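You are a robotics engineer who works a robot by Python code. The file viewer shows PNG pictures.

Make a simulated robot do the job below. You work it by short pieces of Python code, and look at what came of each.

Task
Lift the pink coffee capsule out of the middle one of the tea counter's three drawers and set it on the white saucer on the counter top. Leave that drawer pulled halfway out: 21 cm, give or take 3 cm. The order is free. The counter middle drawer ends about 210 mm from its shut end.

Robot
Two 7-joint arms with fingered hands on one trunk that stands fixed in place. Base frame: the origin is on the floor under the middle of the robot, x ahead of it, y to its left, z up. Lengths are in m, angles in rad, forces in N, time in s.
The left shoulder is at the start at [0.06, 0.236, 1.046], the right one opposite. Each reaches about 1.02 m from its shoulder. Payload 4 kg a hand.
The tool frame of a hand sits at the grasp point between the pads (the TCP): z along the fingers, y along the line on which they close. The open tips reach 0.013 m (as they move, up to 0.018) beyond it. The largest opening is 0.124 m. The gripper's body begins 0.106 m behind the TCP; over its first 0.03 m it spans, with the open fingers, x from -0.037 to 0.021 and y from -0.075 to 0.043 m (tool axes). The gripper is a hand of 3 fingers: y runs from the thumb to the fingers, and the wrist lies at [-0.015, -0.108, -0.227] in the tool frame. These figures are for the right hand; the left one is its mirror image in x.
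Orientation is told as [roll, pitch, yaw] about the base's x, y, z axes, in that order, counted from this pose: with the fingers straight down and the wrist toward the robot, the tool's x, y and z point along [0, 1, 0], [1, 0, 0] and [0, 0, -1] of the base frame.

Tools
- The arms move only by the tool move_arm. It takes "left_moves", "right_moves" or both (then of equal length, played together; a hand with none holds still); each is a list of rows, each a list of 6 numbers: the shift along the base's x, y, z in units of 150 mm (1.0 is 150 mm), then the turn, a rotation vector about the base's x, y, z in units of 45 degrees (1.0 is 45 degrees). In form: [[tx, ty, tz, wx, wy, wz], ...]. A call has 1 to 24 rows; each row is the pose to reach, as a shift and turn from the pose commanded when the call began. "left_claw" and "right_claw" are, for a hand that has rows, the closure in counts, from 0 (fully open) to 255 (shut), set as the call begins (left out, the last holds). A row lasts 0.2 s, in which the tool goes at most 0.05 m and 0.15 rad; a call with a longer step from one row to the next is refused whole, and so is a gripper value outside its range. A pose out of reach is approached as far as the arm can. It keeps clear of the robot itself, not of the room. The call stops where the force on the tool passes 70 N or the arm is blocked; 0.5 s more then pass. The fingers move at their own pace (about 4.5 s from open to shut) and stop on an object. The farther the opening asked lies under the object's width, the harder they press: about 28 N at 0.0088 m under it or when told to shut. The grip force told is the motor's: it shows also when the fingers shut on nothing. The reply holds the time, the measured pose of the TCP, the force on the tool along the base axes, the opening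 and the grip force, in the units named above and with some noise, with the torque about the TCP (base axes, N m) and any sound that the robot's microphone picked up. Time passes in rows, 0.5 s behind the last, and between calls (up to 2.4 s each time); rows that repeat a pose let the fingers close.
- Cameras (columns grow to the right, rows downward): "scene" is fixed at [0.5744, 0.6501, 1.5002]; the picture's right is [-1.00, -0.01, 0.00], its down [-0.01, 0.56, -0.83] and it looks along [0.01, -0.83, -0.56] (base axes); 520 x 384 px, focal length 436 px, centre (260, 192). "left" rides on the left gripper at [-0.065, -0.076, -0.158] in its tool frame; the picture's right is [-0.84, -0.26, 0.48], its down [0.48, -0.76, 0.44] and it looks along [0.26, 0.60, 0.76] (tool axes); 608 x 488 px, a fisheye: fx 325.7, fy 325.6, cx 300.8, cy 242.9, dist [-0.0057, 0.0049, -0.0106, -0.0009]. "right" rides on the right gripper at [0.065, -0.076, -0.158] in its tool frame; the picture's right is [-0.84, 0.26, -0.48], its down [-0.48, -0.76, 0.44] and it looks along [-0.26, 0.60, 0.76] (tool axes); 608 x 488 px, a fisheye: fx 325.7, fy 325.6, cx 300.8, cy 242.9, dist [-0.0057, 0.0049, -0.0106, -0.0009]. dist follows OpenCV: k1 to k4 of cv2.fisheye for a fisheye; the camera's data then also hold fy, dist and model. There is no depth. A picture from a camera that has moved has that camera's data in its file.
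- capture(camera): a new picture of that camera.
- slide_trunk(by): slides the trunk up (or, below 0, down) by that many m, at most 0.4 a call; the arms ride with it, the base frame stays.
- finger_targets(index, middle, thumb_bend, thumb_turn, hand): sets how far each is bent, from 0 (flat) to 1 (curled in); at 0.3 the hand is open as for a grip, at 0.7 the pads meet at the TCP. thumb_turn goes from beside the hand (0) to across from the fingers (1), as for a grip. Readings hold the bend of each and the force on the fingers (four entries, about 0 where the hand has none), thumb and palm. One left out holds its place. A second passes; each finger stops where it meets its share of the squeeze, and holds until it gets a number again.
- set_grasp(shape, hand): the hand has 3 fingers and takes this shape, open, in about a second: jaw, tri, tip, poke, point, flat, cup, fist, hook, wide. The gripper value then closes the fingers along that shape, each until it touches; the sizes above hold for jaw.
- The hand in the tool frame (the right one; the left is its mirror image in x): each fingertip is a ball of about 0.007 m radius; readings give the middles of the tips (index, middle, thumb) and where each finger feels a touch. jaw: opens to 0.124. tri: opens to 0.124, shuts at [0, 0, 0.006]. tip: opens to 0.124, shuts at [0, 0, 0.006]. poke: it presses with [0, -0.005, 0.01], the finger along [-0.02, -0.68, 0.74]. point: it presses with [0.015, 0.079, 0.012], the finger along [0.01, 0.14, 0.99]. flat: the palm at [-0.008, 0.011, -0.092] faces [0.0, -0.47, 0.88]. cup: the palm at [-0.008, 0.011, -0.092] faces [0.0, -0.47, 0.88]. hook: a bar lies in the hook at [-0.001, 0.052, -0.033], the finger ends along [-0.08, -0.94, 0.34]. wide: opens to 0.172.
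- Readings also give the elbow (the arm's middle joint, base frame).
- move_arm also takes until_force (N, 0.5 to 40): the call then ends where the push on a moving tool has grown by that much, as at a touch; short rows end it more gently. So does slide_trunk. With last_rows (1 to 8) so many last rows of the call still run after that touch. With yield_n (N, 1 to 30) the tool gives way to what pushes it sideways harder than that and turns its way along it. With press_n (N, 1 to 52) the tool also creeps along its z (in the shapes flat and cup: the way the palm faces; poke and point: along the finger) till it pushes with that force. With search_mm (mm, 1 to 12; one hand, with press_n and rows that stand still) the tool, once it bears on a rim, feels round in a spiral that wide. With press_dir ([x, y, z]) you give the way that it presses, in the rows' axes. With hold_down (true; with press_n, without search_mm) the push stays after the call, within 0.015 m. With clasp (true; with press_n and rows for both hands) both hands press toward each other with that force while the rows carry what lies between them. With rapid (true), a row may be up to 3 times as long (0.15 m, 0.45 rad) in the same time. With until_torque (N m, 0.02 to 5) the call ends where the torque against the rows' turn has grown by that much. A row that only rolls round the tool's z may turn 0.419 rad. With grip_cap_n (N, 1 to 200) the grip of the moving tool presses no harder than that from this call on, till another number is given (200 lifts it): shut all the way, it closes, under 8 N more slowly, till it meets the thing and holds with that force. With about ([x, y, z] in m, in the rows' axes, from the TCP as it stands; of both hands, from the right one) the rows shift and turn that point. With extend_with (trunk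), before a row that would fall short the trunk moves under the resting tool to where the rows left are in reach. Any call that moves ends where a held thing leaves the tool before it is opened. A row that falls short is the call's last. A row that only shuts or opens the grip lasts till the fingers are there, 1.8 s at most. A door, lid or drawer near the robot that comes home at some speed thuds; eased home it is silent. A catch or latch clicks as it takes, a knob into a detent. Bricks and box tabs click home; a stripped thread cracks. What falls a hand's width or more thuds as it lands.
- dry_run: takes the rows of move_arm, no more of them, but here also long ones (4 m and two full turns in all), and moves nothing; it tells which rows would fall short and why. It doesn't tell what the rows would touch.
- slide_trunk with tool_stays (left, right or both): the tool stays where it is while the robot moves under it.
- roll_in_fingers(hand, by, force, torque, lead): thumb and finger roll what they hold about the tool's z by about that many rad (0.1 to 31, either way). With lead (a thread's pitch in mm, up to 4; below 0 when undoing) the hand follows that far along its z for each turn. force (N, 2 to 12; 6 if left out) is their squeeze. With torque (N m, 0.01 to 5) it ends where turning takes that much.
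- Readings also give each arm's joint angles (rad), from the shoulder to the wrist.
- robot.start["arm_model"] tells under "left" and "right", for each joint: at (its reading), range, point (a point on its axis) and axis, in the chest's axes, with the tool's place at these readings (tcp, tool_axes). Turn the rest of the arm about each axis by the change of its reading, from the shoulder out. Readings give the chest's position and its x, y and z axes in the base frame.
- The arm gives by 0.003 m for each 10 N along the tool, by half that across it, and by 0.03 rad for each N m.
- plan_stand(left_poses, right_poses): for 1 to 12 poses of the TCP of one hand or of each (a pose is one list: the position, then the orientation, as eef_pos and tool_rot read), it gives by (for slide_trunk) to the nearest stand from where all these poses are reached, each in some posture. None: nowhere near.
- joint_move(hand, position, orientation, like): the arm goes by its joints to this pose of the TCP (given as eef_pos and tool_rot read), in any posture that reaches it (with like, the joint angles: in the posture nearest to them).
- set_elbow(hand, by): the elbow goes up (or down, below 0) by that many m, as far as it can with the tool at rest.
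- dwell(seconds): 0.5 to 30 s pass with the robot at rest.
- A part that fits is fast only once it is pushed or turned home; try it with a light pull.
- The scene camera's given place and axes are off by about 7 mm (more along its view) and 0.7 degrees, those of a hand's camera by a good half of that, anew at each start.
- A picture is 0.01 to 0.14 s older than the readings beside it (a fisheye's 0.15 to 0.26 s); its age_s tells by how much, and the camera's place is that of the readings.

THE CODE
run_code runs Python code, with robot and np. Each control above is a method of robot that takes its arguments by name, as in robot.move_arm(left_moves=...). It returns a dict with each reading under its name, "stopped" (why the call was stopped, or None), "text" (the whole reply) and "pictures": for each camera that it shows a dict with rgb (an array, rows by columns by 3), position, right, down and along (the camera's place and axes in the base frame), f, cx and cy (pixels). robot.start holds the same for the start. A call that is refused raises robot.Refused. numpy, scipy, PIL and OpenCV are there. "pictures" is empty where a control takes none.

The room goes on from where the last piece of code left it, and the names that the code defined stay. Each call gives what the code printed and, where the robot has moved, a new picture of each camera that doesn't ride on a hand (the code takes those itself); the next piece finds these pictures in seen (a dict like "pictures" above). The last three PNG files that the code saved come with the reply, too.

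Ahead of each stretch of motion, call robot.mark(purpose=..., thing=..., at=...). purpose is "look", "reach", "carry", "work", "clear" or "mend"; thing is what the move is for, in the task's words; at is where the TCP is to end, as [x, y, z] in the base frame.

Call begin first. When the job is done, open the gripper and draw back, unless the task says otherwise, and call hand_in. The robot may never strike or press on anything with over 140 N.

Request:
begin()

```text
The code runs in /workdir/runs/start0.
time_s: 0.0
left_eef_pos: [0.4973, 0.2387, 1.2439]
left_tool_rot: [0.0, 0.001, 0.0]
left_wrist_force: [-0.1, 0.4, 0.5]
left_torque: [0.0, 0.0, -0.01]
left_finger_gap: 0.1237
left_finger_force: 0.1
left_shape: jaw
left_bend: [0.3, 0.3, 0.3, 0.98]
left_finger forces: [0.0, 0.1, 0.0, 0.0, 0.0, 0.1]
left_fingertips: [[-0.0083, 0.0692, 0.0054], [0.0085, 0.0695, 0.0052], [0.0007, -0.0684, 0.002]]
left_joint angles: [-0.101, -0.155, 0.236, 1.808, -0.534, 0.997, 0.407]
left_elbow: [0.0358, 0.3672, 1.4253]
right_eef_pos: [0.5751, -0.326, 1.2176]
right_tool_rot: [-0.001, 0.003, -0.001]
right_wrist_force: [-0.2, 1.0, -0.1]
right_torque: [0.02, 0.02, 0.01]
right_finger_gap: 0.124
right_finger_force: 0.1
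right_shape: jaw
right_bend: [0.3, 0.3, 0.3, 0.98]
right_finger forces: [0.0, 0.0, 0.0, 0.1, 0.0, 0.1]
right_fingertips: [[0.0088, 0.0687, 0.0051], [-0.0094, 0.0694, 0.0048], [0.0005, -0.0681, 0.002]]
right_joint angles: [-0.038, -0.014, 0.054, 1.653, -0.433, 0.897, 0.141]
right_elbow: [0.0946, -0.3665, 1.4199]
trunk travel left (down, up): [-0.409, 0.181]
chest position: [0.0019, -0.0002, 1.0457]
chest axes: [[1.0, -0.0002, -0.001], [0.0002, 1.0, 0.0001], [0.001, -0.0001, 1.0]]
at 0 s; pictures: scene
```

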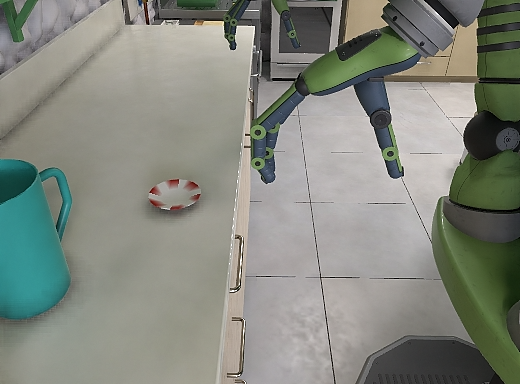

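```python
from PIL import Image
import cv2, json
print(robot.start.keys())
print(robot.start['text'])
print(robot.start['arm_model'])
P={}
for c in ['scene','left','right']:
    r=robot.capture(camera=c)
    p=r['pictures'][c]
    P[c]=p
    print(c,{k:v for k,v in p.items() if k!='rgb'})
    im=Image.fromarray(p['rgb'])
    im=im.resize((im.width*2,im.height*2),Image.LANCZOS)
    im.save(f'{c}0.png')
```

```text
dict_keys(['stopped', 'text', 'time_s', 'left_eef_pos', 'left_tool_rot', 'left_wrist_force', 'left_torque', 'left_finger_gap', 'left_finger_force', 'left_shape', 'left_bend', 'left_finger forces', 'left_fingertips', 'left_joint angles', 'left_elbow', 'right_eef_pos', 'right_tool_rot', 'right_wrist_force', 'right_torque', 'right_finger_gap', 'right_finger_force', 'right_shape', 'right_bend', 'right_finger forces', 'right_fingertips', 'right_joint angles', 'right_elbow', 'trunk travel left (down, up)', 'chest position', 'chest axes', 'pictures', 'arm_model'])
time_s: 0.0
left_eef_pos: [0.4973, 0.2387, 1.2439]
left_tool_rot: [0.0, 0.001, 0.0]
left_wrist_force: [-0.1, 0.4, 0.5]
left_torque: [0.0, 0.0, -0.01]
left_finger_gap: 0.1237
left_finger_force: 0.1
left_shape: jaw
left_bend: [0.3, 0.3, 0.3, 0.98]
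left_finger forces: [0.0, 0.1, 0.0, 0.0, 0.0, 0.1]
left_fingertips: [[-0.0083, 0.0692, 0.0054], [0.0085, 0.0695, 0.0052], [0.0007, -0.0684, 0.002]]
left_joint angles: [-0.101, -0.155, 0.236, 1.808, -0.534, 0.997, 0.407]
left_elbow: [0.0358, 0.3672, 1.4253]
right_eef_pos: [0.5751, -0.326, 1.2176]
right_tool_rot: [-0.001, 0.003, -0.001]
right_wrist_force: [-0.2, 1.0, -0.1]
right_torque: [0.02, 0.02, 0.01]
right_finger_gap: 0.124
right_finger_force: 0.1
right_shape: jaw
right_bend: [0.3, 0.3, 0.3, 0.98]
right_finger forces: [0.0, 0.0, 0.0, 0.1, 0.0, 0.1]
right_fingertips: [[0.0088, 0.0687, 0.0051], [-0.0094, 0.0694, 0.0048], [0.0005, -0.0681, 0.002]]
right_joint angles: [-0.038, -0.014, 0.054, 1.653, -0.433, 0.897, 0.141]
right_elbow: [0.0946, -0.3665, 1.4199]
trunk travel left (down, up): [-0.409, 0.181]
chest position: [0.0019, -0.0002, 1.0457]
chest axes: [[1.0, -0.0002, -0.001], [0.0002, 1.0, 0.0001], [0.001, -0.0001, 1.0]]
{'left': {'at': [-0.10071, -0.15586, 0.23544, 1.80746, -0.53477, 0.99746, 0.40684], 'range': [[-2.25147, 2.25147], [-1.46608, 2.05949], [-2.56563, 2.56563], [0.03491, 2.56563], [-2.86234, 2.86234], [-2.00713, 2.00713], [-3.00197, 3.00197]], 'point': [[0.0591, 0.1767, -0.1613], [0.0589, 0.2357, 0.0003], [0.0404, 0.2779, 0.1103], [0.0337, 0.3662, 0.3771], [0.1484, 0.3378, 0.4185], [0.3865, 0.2537, 0.4265], [0.4286, 0.2537, 0.3707]], 'axis': [[-0.001, 0.343, 0.9393], [0.1009, 0.9346, -0.3412], [0.1554, -0.3535, -0.9224], [0.3273, 0.8995, -0.2896], [-0.9425, 0.3327, -0.032], [0.316, 0.9183, 0.2384], [-0.6026, 0.0002, 0.798]], 'slides': [False, False, False, False, False, False, False], 'tcp': [0.4943, 0.2386, 0.1999], 'tool_axes': [[0.0002, 1.0, 0.0], [1.0, -0.0002, 0.001], [0.001, -0.0001, -1.0]]}, 'right': {'at': [-0.03822, -0.01326, 0.0548, 1.65283, -0.43337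, 0.8971, 0.14207], 'range': [[-2.25147, 2.25147], [-1.46608, 2.05949], [-2.56563, 2.56563], [0.03491, 2.56563], [-2.86234, 2.86234], [-2.00713, 2.00713], [-3.00197, 3.00197]], 'point': [[0.0591, -0.1765, -0.1613], [0.0589, -0.2355, 0.0004], [0.0572, -0.2764, 0.1124], [0.0924, -0.3687, 0.3755], [0.2131, -0.3687, 0.4087], [0.464, -0.3407, 0.4007], [0.5062, -0.3408, 0.3448]], 'axis': [[0.001, 0.3428, -0.9394], [-0.0386, 0.9387, 0.3425], [-0.0142, -0.3432, 0.9392], [-0.0933, 0.9356, 0.3405], [0.9934, 0.1106, -0.0317], [-0.113, 0.9899, -0.0855], [0.6027, -0.0001, -0.798]], 'slides': [False, False, False, False, False, False, False], 'tcp': [0.5718, -0.3257, 0.1741], 'tool_axes': [[0.0001, 1.0, -0.0001], [1.0, -0.0001, 0.0011], [0.0011, -0.0001, -1.0]]}}
scene {'position': array([0.5744, 0.6501, 1.5002]), 'right': array([-0.9999, -0.0149,  0.    ]), 'down': array([-0.0084,  0.5631, -0.8263]), 'along': array([ 0.0124, -0.8262, -0.5632]), 'f': 435.5, 'cx': 260.0, 'cy': 192.0, 'age_s': 0.044}
left {'position': array([0.4209, 0.1724, 1.4026]), 'right': array([-0.2576, -0.8367, -0.4833]), 'down': array([-0.7605,  0.4841, -0.4326]), 'along': array([ 0.596 ,  0.2561, -0.7611]), 'f': 325.7, 'cx': 300.8, 'cy': 242.9, 'fy': 325.6, 'dist': array([-0.0057,  0.0049, -0.0106, -0.0009]), 'model': 'fisheye', 'age_s': 0.227}
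right {'position': array([ 0.4984, -0.2606,  1.3768]), 'right': array([ 0.257 , -0.8374,  0.4823]), 'down': array([-0.7601, -0.4835, -0.4342]), 'along': array([ 0.5968, -0.2549, -0.7608]), 'f': 325.7, 'cx': 300.8, 'cy': 242.9, 'fy': 325.6, 'dist': array([-0.0057,  0.0049, -0.0106, -0.0009]), 'model': 'fisheye', 'age_s': 0.239}
at 0 s; pictures: scene0.png, left0.png, right0.png
```

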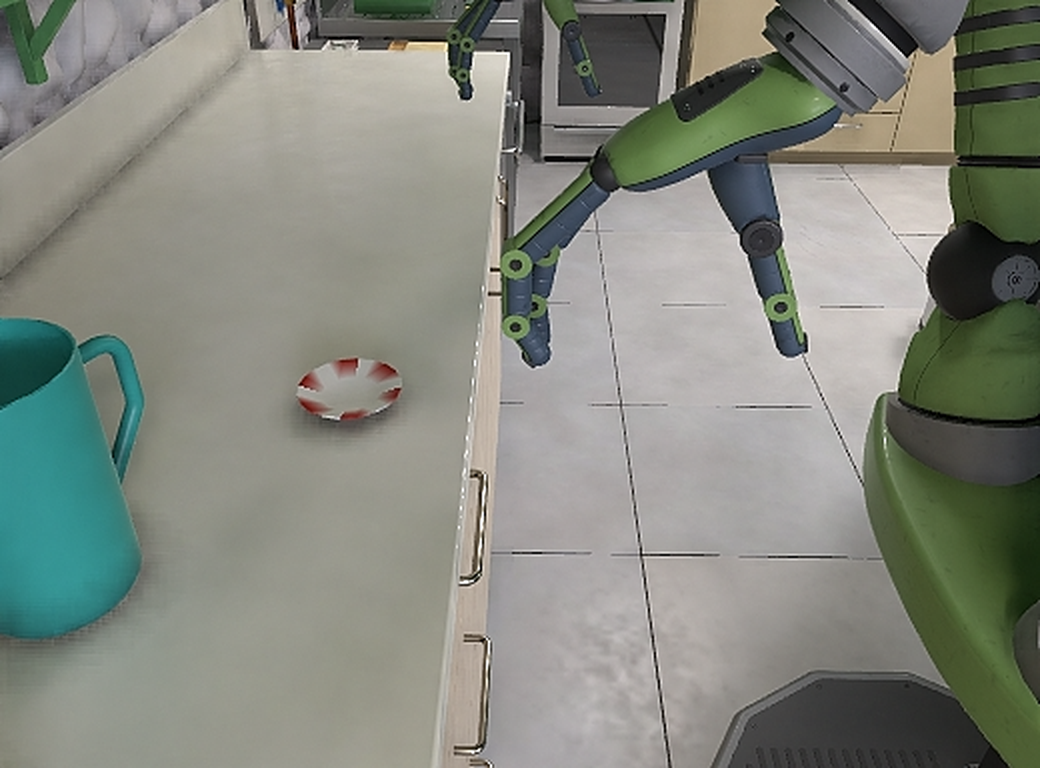

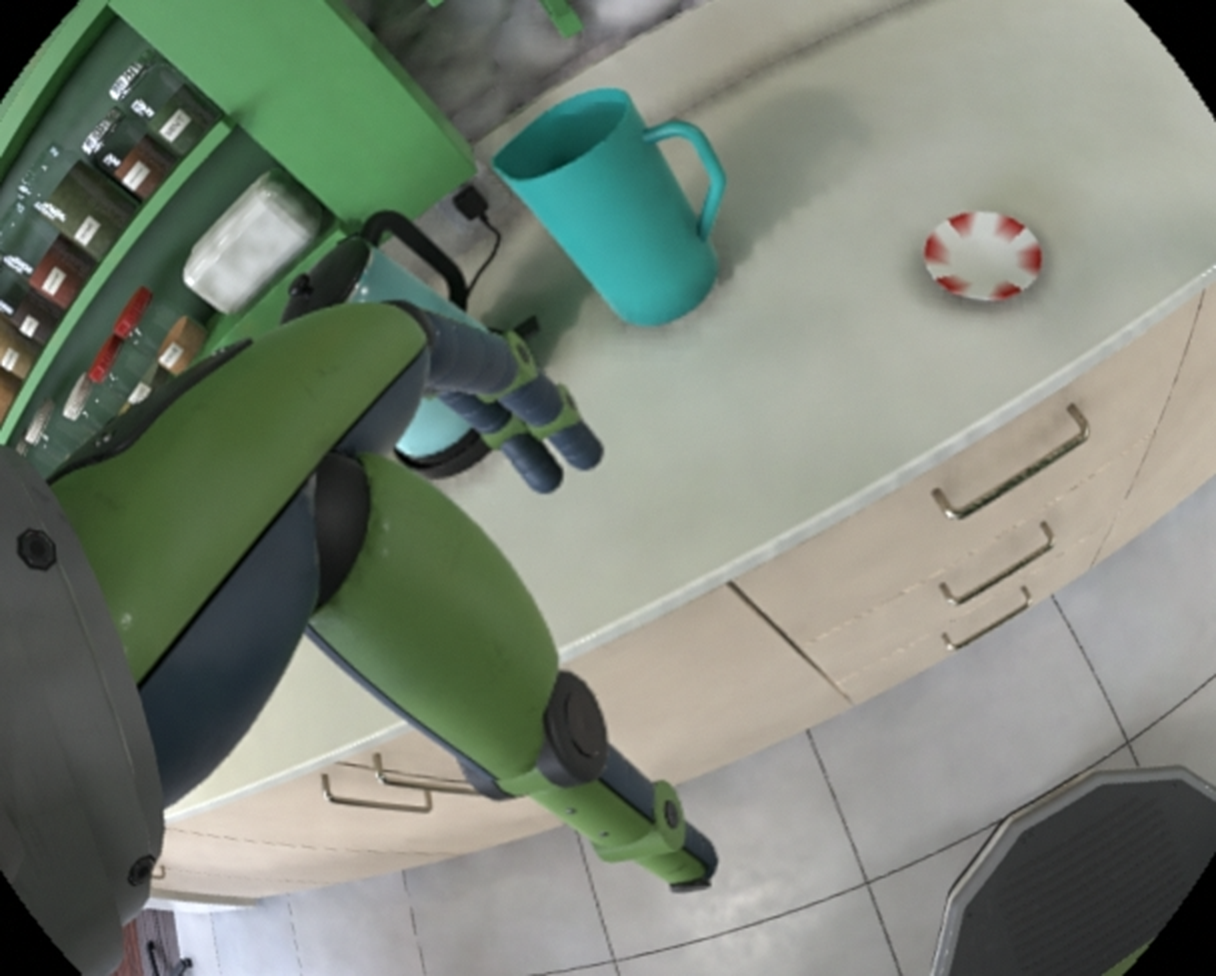

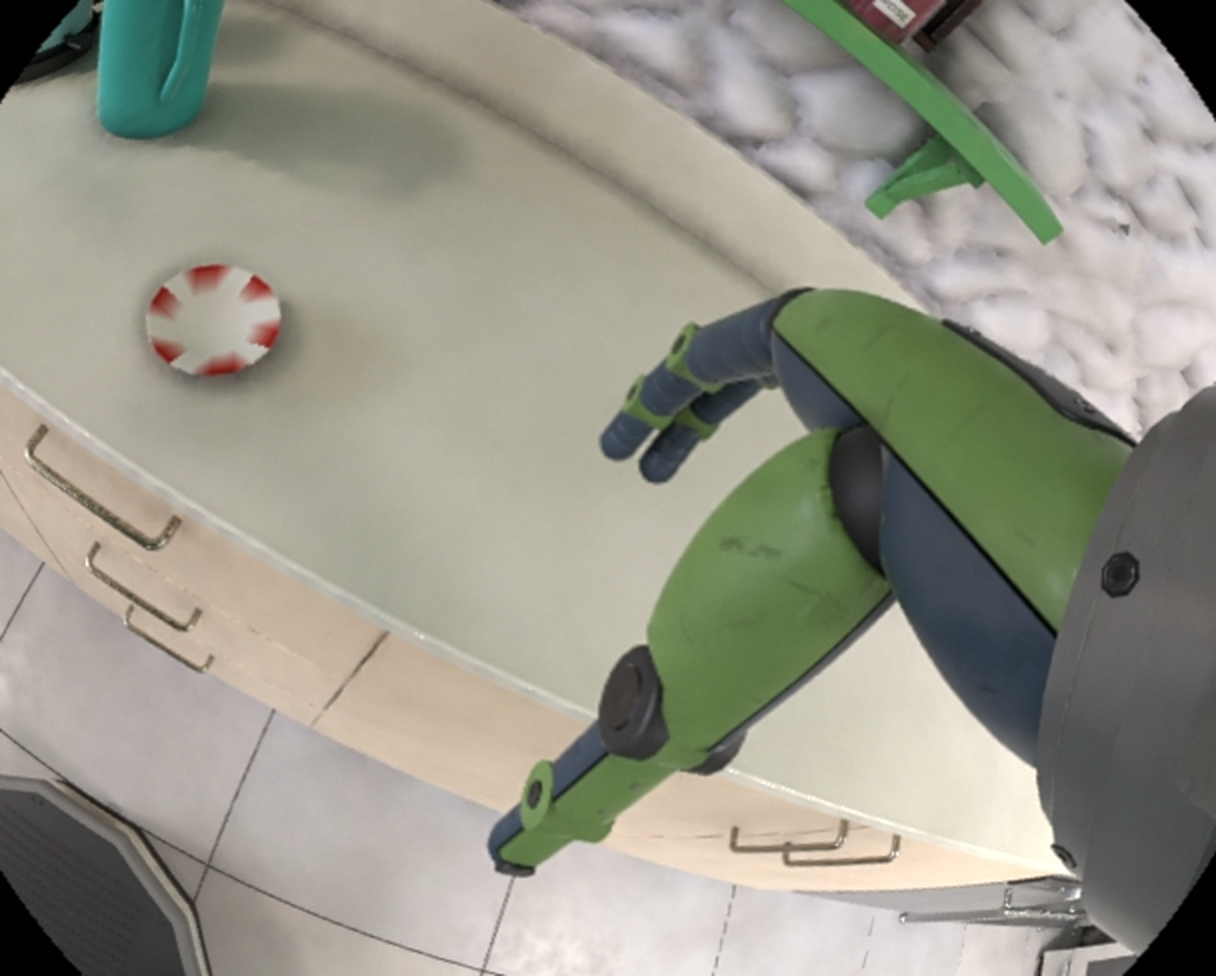

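```python
def ray(p,u,v):
    if p.get('model')=='fisheye':
        K=np.array([[p['f'],0,p['cx']],[0,p['fy'],p['cy']],[0,0,1]])
        x=(u-p['cx'])/p['f']; y=(v-p['cy'])/p['fy']
        td=np.hypot(x,y); k=p['dist']; th=td
        for i in range(20):
            f=th*(1+k[0]*th**2+k[1]*th**4+k[2]*th**6+k[3]*th**8)-td
            df=1+3*k[0]*th**2+5*k[1]*th**4+7*k[2]*th**6+9*k[3]*th**8
            th-=f/df
        s=np.sin(th)/max(td,1e-9)
        d=np.array([x*s,y*s,np.cos(th)])
    else:
        d=np.array([(u-p['cx'])/p['f'],(v-p['cy'])/p['f'],1.])
    w=d[0]*np.array(p['right'])+d[1]*np.array(p['down'])+d[2]*np.array(p['along'])
    return np.array(p['position']),w/np.linalg.norm(w)
def proj(p,X):
    X=np.array(X,float)-p['position']
    x,y,z=X@p['right'],X@p['down'],X@p['along']
    if p.get('model')=='fisheye':
        r=np.hypot(x,y); th=np.arctan2(r,z); k=p['dist']
        td=th*(1+k[0]*th**2+k[1]*th**4+k[2]*th**6+k[3]*th**8)
        return np.array([p['cx']+p['f']*td*x/r,p['cy']+p['fy']*td*y/r])
    return np.array([p['cx']+p['f']*x/z,p['cy']+p['f']*y/z])
def tri(obs):
    A=np.zeros((3,3));b=np.zeros(3);R=[]
    for p,u,v in obs:
        o,d=ray(p,u,v);M=np.eye(3)-np.outer(d,d);A+=M;b+=M@o;R.append((o,M))
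    X=np.linalg.solve(A,b)
    return X.round(4),[round(float(np.linalg.norm(M@(X-o))),4) for o,M in R]
def onplane(p,u,v,ax,val):
    o,d=ray(p,u,v);return (o+d*(val-o[ax])/d[ax]).round(4)
from PIL import ImageDraw
def crop(p,box,s,name,pts=(),grid=10):
    im=Image.fromarray(p['rgb']).crop(box)
    im=im.resize((im.width*s,im.height*s),Image.BICUBIC)
    d=ImageDraw.Draw(im)
    for x in range((box[0]//grid+1)*grid,box[2],grid):
        X=(x-box[0]+.5)*s; d.line([X,0,X,8],fill='red'); d.text((X-8,10),str(x),fill='red')
    for y in range((box[1]//grid+1)*grid,box[3],grid):
        Y=(y-box[1]+.5)*s; d.line([0,Y,8,Y],fill='red'); d.text((10,Y-5),str(y),fill='red')
    for q in pts:
        X=(q[0]-box[0]+.5)*s;Y=(q[1]-box[1]+.5)*s
        d.ellipse([X-3,Y-3,X+3,Y+3],outline='blue')
    im.save(name)
crop(P['left'],(440,180,570,340),7,'a.png')
crop(P['right'],(0,195,130,350),7,'b.png')
crop(P['scene'],(190,220,290,384),7,'c.png')
```

```text
at 0 s; pictures: a.png, b.png, c.png
```

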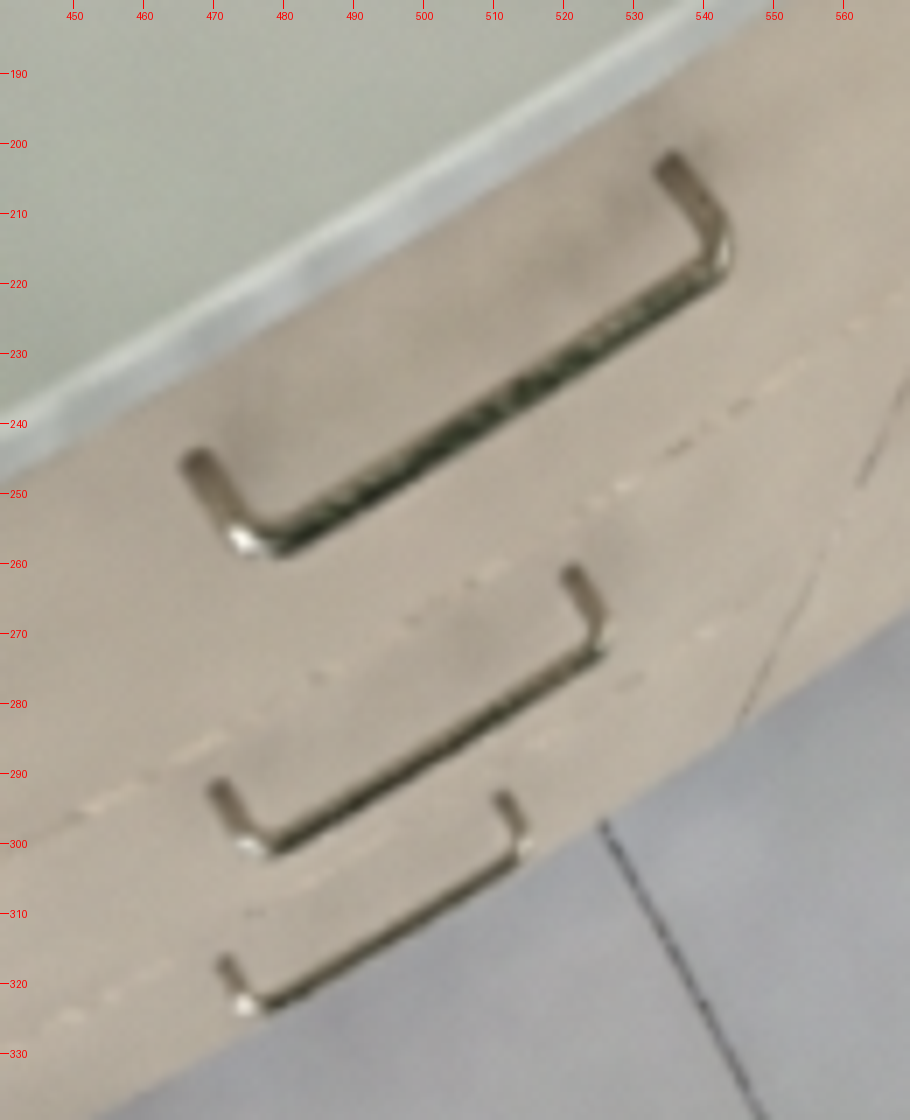

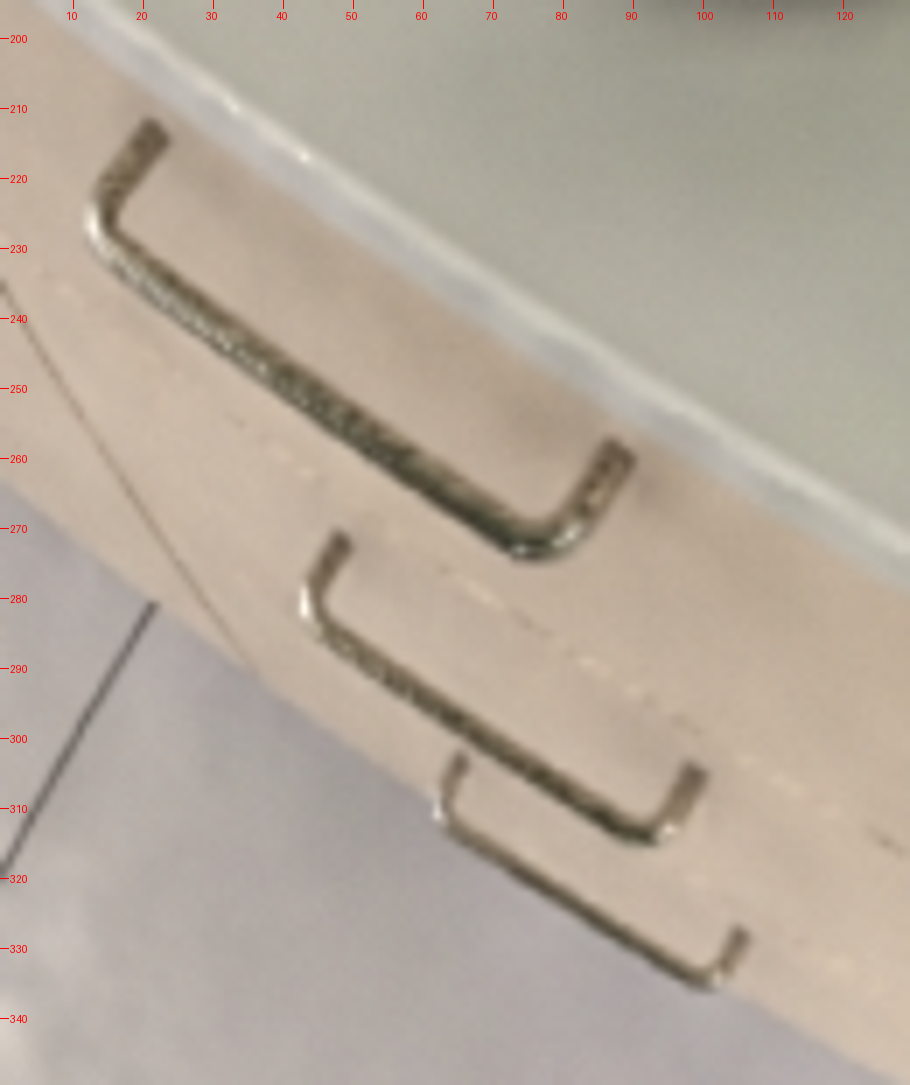

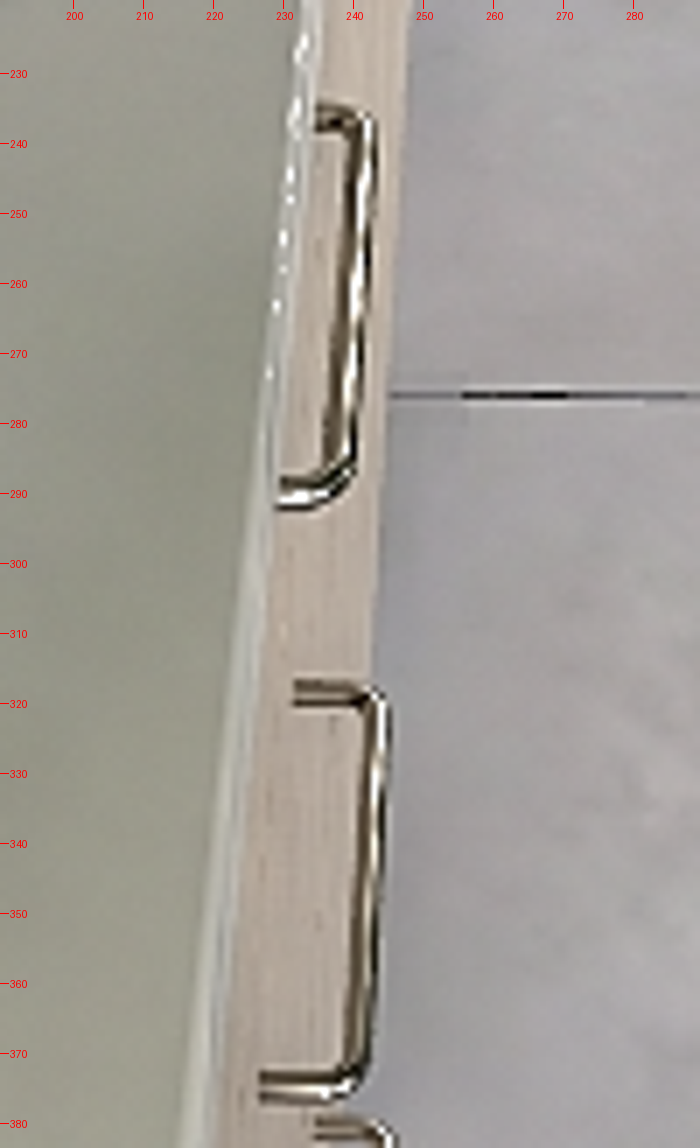

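```python
L,R,S=P['left'],P['right'],P['scene']
print('top foot +y',tri([(L,467.5,245),(R,22,213)]))
print('top foot -y',tri([(L,535,202.5),(R,88.5,258.5)]))
print('mid foot +y',tri([(L,470.5,292),(R,48.5,271.3)]),tri([(L,470.5,292),(R,48.5,271.3),(S,226.5,375)]))
print('mid foot -y',tri([(L,521,261.3),(R,98.8,304.5)]),tri([(L,521,261.3),(R,98.8,304.5),(S,231.3,318.5)]))
print('bot foot +y',tri([(L,471.3,317),(R,65.5,302.7)]))
print('bot foot -y',tri([(L,511,293.3),(R,105.3,327.6)]))
print('mid corner +y',tri([(L,476.3,302.3),(R,42.7,282.5)]),tri([(L,476.3,302.3),(R,42.7,282.5),(S,240.3,375)]))
print('mid corner -y',tri([(L,526.8,271.3),(R,93.3,315.5)]),tri([(L,526.8,271.3),(R,93.3,315.5),(S,243.5,318.5)]))
print('top corner +y',tri([(L,476,259.7),(R,11.5,227.5),(S,237.8,290)]))
print('top corner -y',tri([(L,544.5,216),(R,78,275),(S,241.3,236)]))
print('saucer',tri([(L,491.5,127.5),(R,106.5,159.5)]),tri([(L,491.5,127.5),(R,106.5,159.5),(S,174.5,194)]))
crop(L,(450,90,535,165),10,'a.png')
crop(R,(60,120,155,200),10,'b.png')
crop(S,(135,170,215,225),10,'c.png')
```

```text
top foot +y (array([0.6576, 0.061 , 0.8558]), [0.0014, 0.0014])
top foot -y (array([ 0.6576, -0.0991,  0.8571]), [0.0014, 0.0014])
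mid foot +y (array([0.6584, 0.0627, 0.5756]), [0.0008, 0.0008]) (array([0.658 , 0.0607, 0.5838]), [0.0038, 0.0011, 0.0036])
mid foot -y (array([ 0.6574, -0.0974,  0.5773]), [0.0008, 0.0008]) (array([ 0.6571, -0.0982,  0.5869]), [0.0046, 0.0013, 0.0046])
bot foot +y (array([0.659 , 0.0637, 0.2947]), [0.0002, 0.0002])
bot foot -y (array([ 0.6584, -0.096 ,  0.2982]), [0.0002, 0.0002])
mid corner +y (array([0.6272, 0.0617, 0.5711]), [0.0002, 0.0002]) (array([0.6265, 0.0593, 0.5817]), [0.0042, 0.0017, 0.0037])
mid corner -y (array([ 0.6273, -0.0976,  0.5722]), [0.0008, 0.0008]) (array([ 0.6261, -0.0985,  0.5861]), [0.0057, 0.0018, 0.0046])
top corner +y (array([0.6245, 0.0591, 0.8614]), [0.0049, 0.0016, 0.0041])
top corner -y (array([ 0.6245, -0.0994,  0.8637]), [0.0058, 0.0015, 0.0056])
saucer (array([ 0.756 , -0.07  ,  0.9885]), [0.0012, 0.0012]) (array([ 0.7549, -0.0714,  0.9949]), [0.0057, 0.0017, 0.0067])
at 0 s; pictures: a.png, b.png, c.png
```

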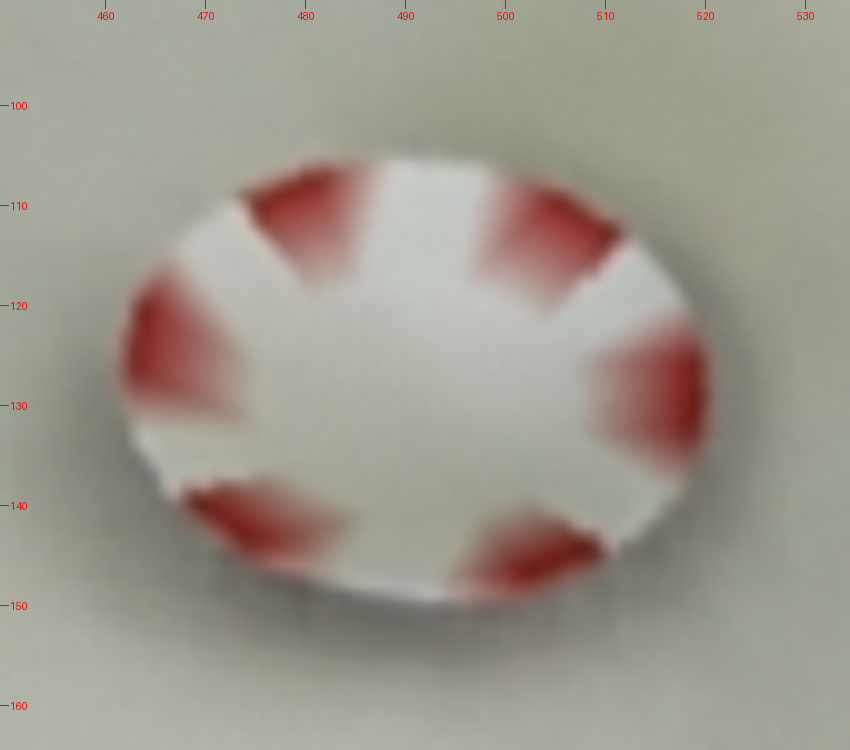

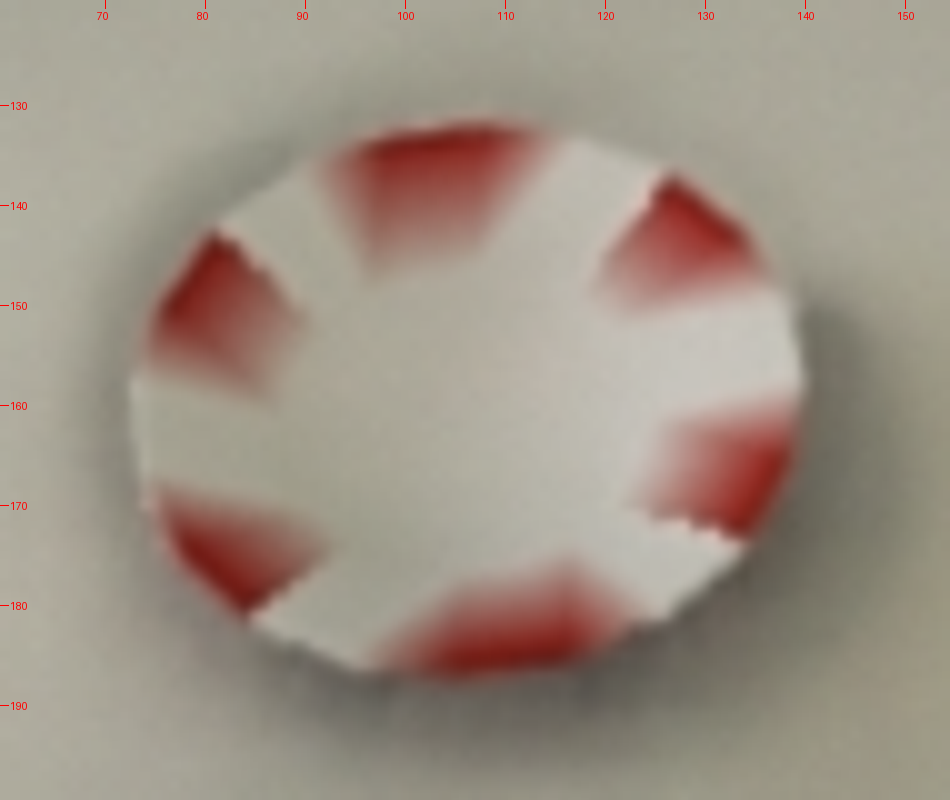

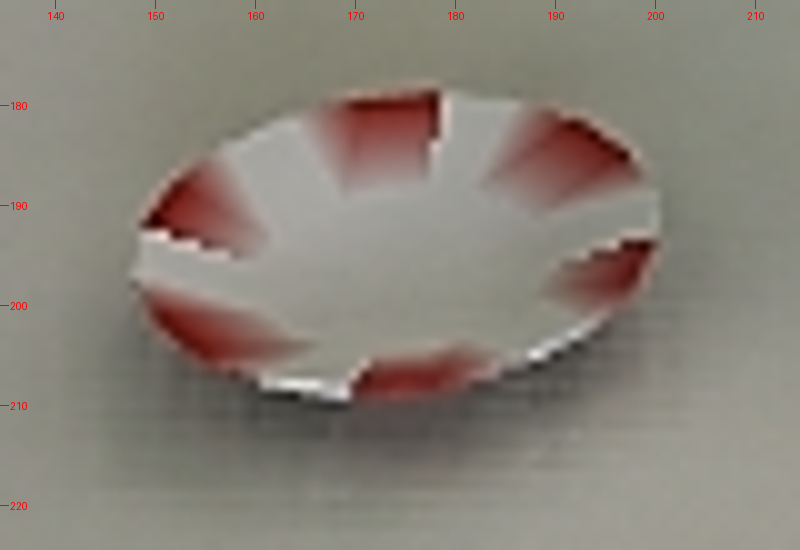

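```python
for n,p,u,v in [('seam top/mid',L,484.5,276.5),('seam top/mid',L,537,243),('seam t/m R',R,84,289),('seam m/b',L,475,310),('seam m/b',L,529.5,277),('side +y',L,365,291),('side +y',L,424,349),('side -y',R,193,317),('side -y',R,157,361),('side -y L',L,563,248),('side +y R',R,15,261)]:
    print(n,onplane(p,u,v,0,0.658))
# saucer sharp corners
print(tri([(L,473,109),(R,81,142),(S,148,192.5)]),tri([(L,473,109),(R,81,142)]))
print(tri([(L,512,113),(R,126.5,136.5)]),tri([(L,473,109),(R,126.5,136.5)]))
print(tri([(L,512,113),(R,134,174)]),tri([(L,510.5,145),(R,84.5,181.5)]),tri([(L,467,139),(R,81,142)]))
for z in [0.96,0.97,0.98,0.99]:
    print(z,[onplane(p,u,v,2,z) for p,u,v in [(L,490,209),(L,300,317),(R,43,217),(R,210,317),(S,230,253),(S,253,30)]])
# rectified views
def rect(p,name,look,up=(0,0,1),f=500,W=1000,H=800):
    a=np.array(look,float)-p['position'];a/=np.linalg.norm(a)
    r=np.cross(a,up);r/=np.linalg.norm(r);d=np.cross(a,r)
    uu,vv=np.meshgrid(np.arange(W),np.arange(H))
    D=(uu[...,None]-W/2)/f*r+(vv[...,None]-H/2)/f*d+a
    x,y,z=D@p['right'],D@p['down'],D@p['along']
    rr=np.hypot(x,y);th=np.arctan2(rr,z);k=p['dist']
    td=th*(1+k[0]*th**2+k[1]*th**4+k[2]*th**6+k[3]*th**8)
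    td[th>1.3]=5
    mx=(p['cx']+p['f']*td*x/rr).astype('f4');my=(p['cy']+p['fy']*td*y/rr).astype('f4')
    im=cv2.remap(p['rgb'],mx,my,cv2.INTER_CUBIC)
    Image.fromarray(im).save(name)
    return dict(position=p['position'],right=r,down=d,along=a,f=f,cx=W/2,cy=H/2,rgb=im)
rect(L,'a.png',[0.75,0.25,0.9],f=350)
rect(R,'b.png',[0.75,-0.3,0.9],f=350);
```

```text
seam top/mid [0.658  0.0204 0.63  ]
seam top/mid [ 0.658  -0.1441  0.6312]
seam t/m R [ 0.658  -0.0618  0.6408]
seam m/b [0.658  0.0498 0.3652]
seam m/b [ 0.658  -0.1644  0.3591]
side +y [0.658  0.2611 0.8926]
side +y [0.658  0.2619 0.1912]
side -y [ 0.658  -0.2991  0.8668]
side -y [ 0.658  -0.2967  0.186 ]
side -y L [ 0.658  -0.2943  0.4277]
side +y R [0.658  0.2585 0.393 ]
(array([ 0.7714, -0.036 ,  1.025 ]), [0.013, 0.0305, 0.0279]) (array([ 0.7428, -0.0389,  1.0406]), [0.0147, 0.0147])
(array([ 0.7465, -0.0977,  1.0375]), [0.0208, 0.0208]) (array([ 0.8075, -0.0696,  0.9941]), [0.0007, 0.0007])
(array([ 0.7572, -0.1209,  0.9921]), [0.0003, 0.0003]) (array([ 0.7041, -0.069 ,  0.9919]), [0.0015, 0.0015]) (array([ 0.7568, -0.0172,  0.9927]), [0.0008, 0.0008])
0.96 [array([0.6427, 0.0201, 0.96  ]), array([0.6373, 0.363 , 0.96  ]), array([ 0.6404, -0.0362,  0.96  ]), array([ 0.6398, -0.3128,  0.96  ]), array([0.6381, 0.0563, 0.96  ]), array([ 0.6411, -1.5363,  0.96  ])]
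0.97 [array([0.6377, 0.0235, 0.97  ]), array([0.6324, 0.3587, 0.97  ]), array([ 0.637 , -0.0416,  0.97  ]), array([ 0.6364, -0.3115,  0.97  ]), array([0.637 , 0.0673, 0.97  ]), array([ 0.6399, -1.4958,  0.97  ])]
0.98 [array([0.6327, 0.027 , 0.98  ]), array([0.6275, 0.3544, 0.98  ]), array([ 0.6336, -0.0469,  0.98  ]), array([ 0.633 , -0.3103,  0.98  ]), array([0.6358, 0.0783, 0.98  ]), array([ 0.6386, -1.4553,  0.98  ])]
0.99 [array([0.6277, 0.0304, 0.99  ]), array([0.6226, 0.3501, 0.99  ]), array([ 0.6302, -0.0523,  0.99  ]), array([ 0.6296, -0.309 ,  0.99  ]), array([0.6346, 0.0893, 0.99  ]), array([ 0.6374, -1.4149,  0.99  ])]
at 0 s; pictures: a.png, b.png
```

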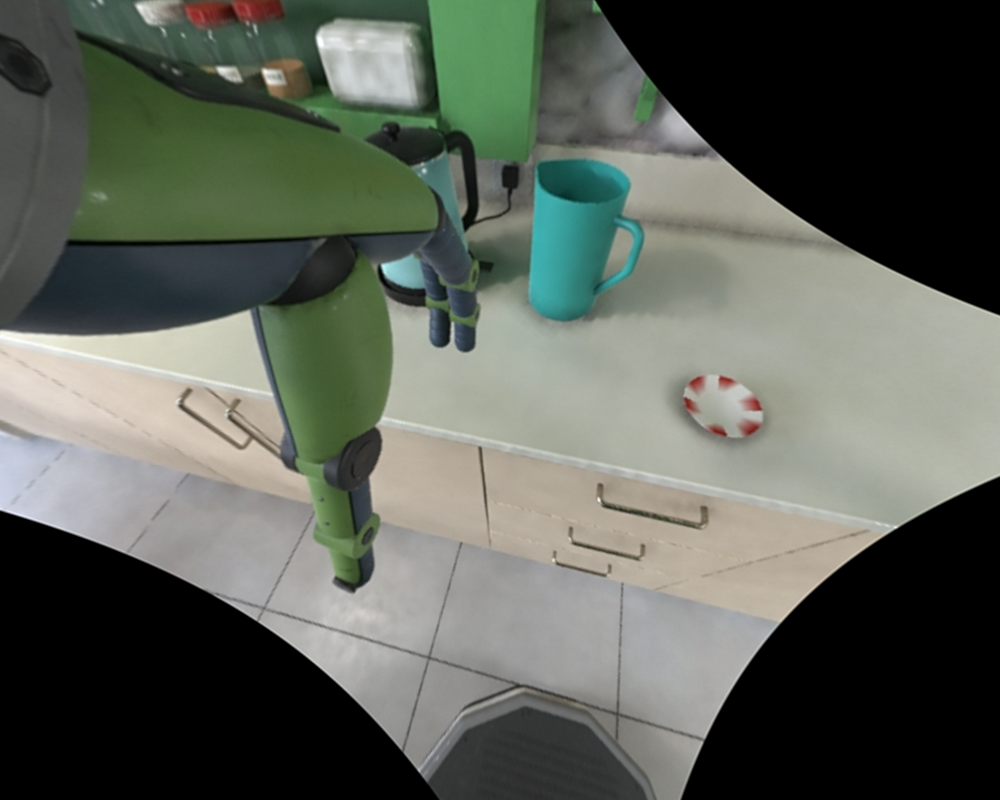

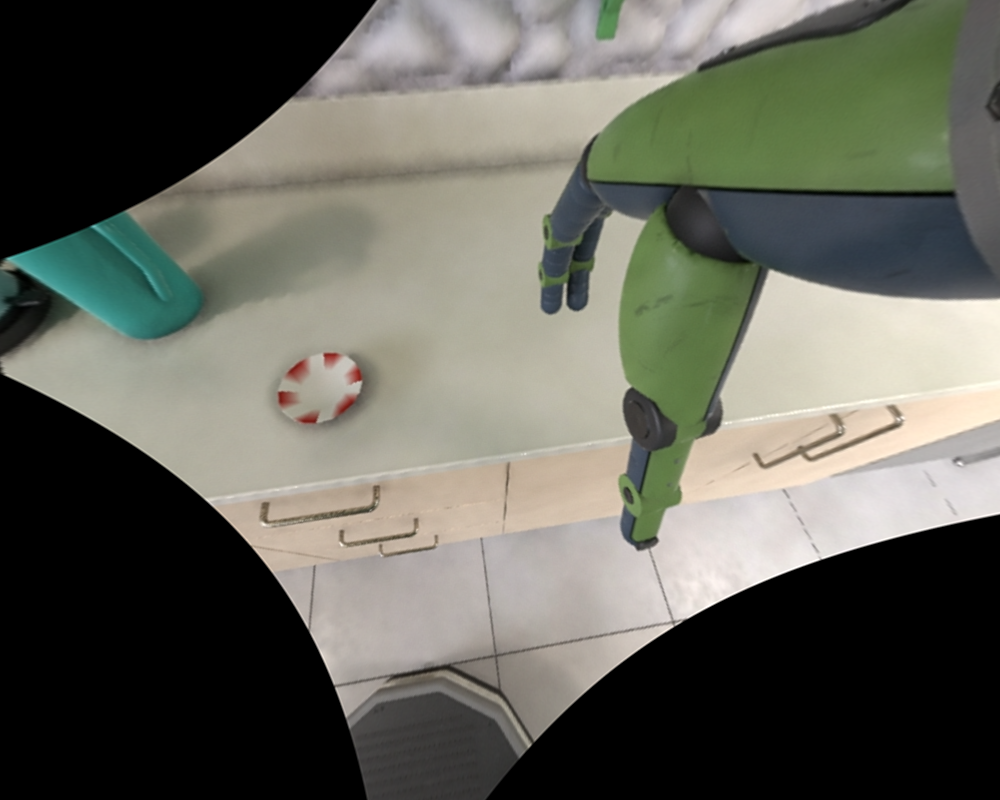

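```python
crop(S,(235,0,480,200),5,'a.png',grid=20)
tcpL=np.array(robot.start['left_eef_pos'])
for n,u,v,yy in [('MCP',302,85,0.01),('PIP',258,132,0.015),('DIP',257.5,163.5,0.015),('tip',268,177,0.0085),('thumb j1',381,118.5,0.01),('thumb j2',390,153,0.008),('thumb tip',396,172,0)]:
    X=onplane(S,u,v,1,tcpL[1]+yy)-tcpL
    print(n,'tool y,z',round(X[0],4),round(-X[2],4))
print('base', tri([(L,548,385),(R,25,389)]), onplane(S,408,336,2,0.25),onplane(L,560,385,2,0.25),onplane(R,25,389,2,0.25))
for th in [30,45,60,75]:
    for sgn in [-1]:
        o=[0,sgn*np.radians(th),0]
        r=robot.plan_stand(right_poses=[[0.627,-0.018,0.577]+o,[0.417,-0.018,0.577]+o])
        print(th,r['text'])
print(robot.plan_stand(right_poses=[[0.56,-0.018,0.41,0,0,1.57]])['text'])
print(robot.plan_stand(right_poses=[[0.56,-0.018,0.41,0,0,1.57],[0.756,-0.069,1.0,0,0,1.57]])['text'])
```

```text
MCP tool y,z 0.043 -0.1066
PIP tool y,z 0.0851 -0.0592
DIP tool y,z 0.0857 -0.0224
tip tool y,z 0.0744 -0.0016
thumb j1 tool y,z -0.0374 -0.0725
thumb j2 tool y,z -0.0535 -0.0323
thumb tip tool y,z -0.0667 -0.0041
base (array([ 0.358 , -0.0139,  0.5322]), [0.0138, 0.0138]) [ 0.0809 -0.3141  0.25  ] [ 0.295  -0.1152  0.25  ] [0.3296 0.0701 0.25  ]
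30 by: 0.0
45 by: 0.0
60 by: 0.0
75 by: -0.2
by: -0.1
by: 0.1
at 0 s; pictures: scene, a.png
```

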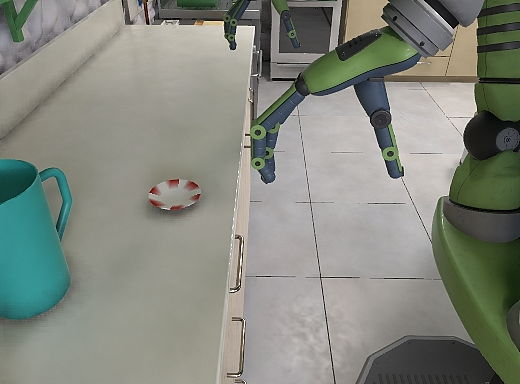

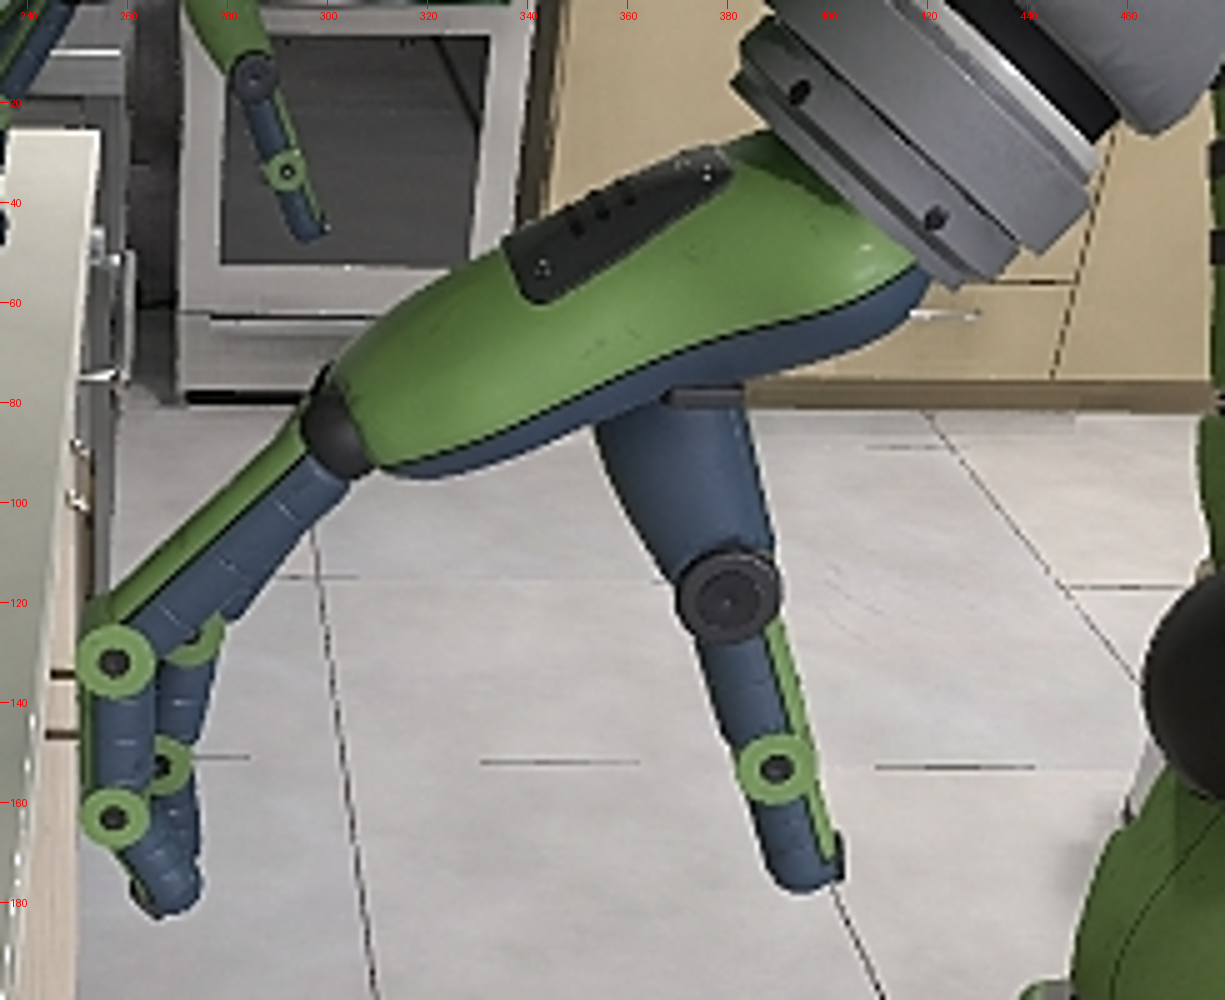

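```python
from scipy.spatial.transform import Rotation as Ro, Slerp
from scipy.interpolate import CubicSpline, PchipInterpolator
R0=np.array([[0,1,0],[1,0,0],[0,0,-1.]]).T
def RR(rpy): return Ro.from_euler('xyz',rpy)
cmd={h:(np.array(robot.start[h+'_eef_pos']),RR(robot.start[h+'_tool_rot'])) for h in ['left','right']}
def rows_of(h,poses,base=None):
    p0,r0=base or cmd[h]
    return [list(map(float,np.r_[(np.array(p)-p0)/0.15,(r*r0.inv()).as_rotvec()/(np.pi/4)])) for p,r in poses]
D=np.radians
for th in [45,55,65]:
    r=RR([0,-D(th),0])
    poses=[([0.50,-0.30,1.0],RR([0,-D(th*0.3),0])),([0.50,-0.2,0.78],RR([0,-D(th*0.7),0])),([0.56,-0.018,0.61],r),([0.627,-0.018,0.577],r)]+[([x,-0.018,0.577],r) for x in [0.55,0.5,0.45,0.417,0.37,0.32]]
    d=robot.dry_run(right_moves=rows_of('right',poses))
    print(th,d['text'],[k for k in d])
```

```text
45 right hand would fall short: row 2, 3, 4, 5, 6, 7, 8, 9, 10 (row 2: joint 4 at its end (1 is at the shoulder); short by 0.201 m and 0.262 rad; no clear posture reaches the last pose from here; it does with the tool turned by [0.122, 0.192, 0.14] rad about the base axes; with extend_with the robot looks for a place from which the rows are in reach)
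right fingertips at the last pose, as now bent (base frame): [[0.37, -0.01, 0.624], [0.37, -0.027, 0.624], [0.271, -0.018, 0.528]] ['stopped', 'text', 'right hand would fall short', 'right fingertips at the last pose, as now bent (base frame)', 'pictures']
55 right hand would fall short: row 2, 3, 4, 5, 6, 7, 8, 9, 10 (row 2: joint 4 at its end (1 is at the shoulder); short by 0.219 m and 0.367 rad; no clear posture reaches the last pose from here; it does with the tool turned by [0.209, 0.367, 0.297] rad about the base axes; with extend_with the robot looks for a place from which the rows are in reach)
right fingertips at the last pose, as now bent (base frame): [[0.361, -0.01, 0.632], [0.361, -0.027, 0.632], [0.28, -0.018, 0.52]] ['stopped', 'text', 'right hand would fall short', 'right fingertips at the last pose, as now bent (base frame)', 'pictures']
65 right hand would fall short: row 2, 3, 4, 5, 6, 7, 8, 9, 10 (row 2: joint 4 at its end (1 is at the shoulder); short by 0.236 m and 0.454 rad; no clear posture reaches the last pose from here; it does with the tool turned by [0.157, 0.367, 0.332] rad about the base axes; with extend_with the robot looks for a place from which the rows are in reach)
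right fingertips at the last pose, as now bent (base frame): [[0.351, -0.01, 0.639], [0.351, -0.027, 0.639], [0.291, -0.018, 0.515]] ['stopped', 'text', 'right hand would fall short', 'right fingertips at the last pose, as now bent (base frame)', 'pictures']
at 0 s; pictures: scene
```

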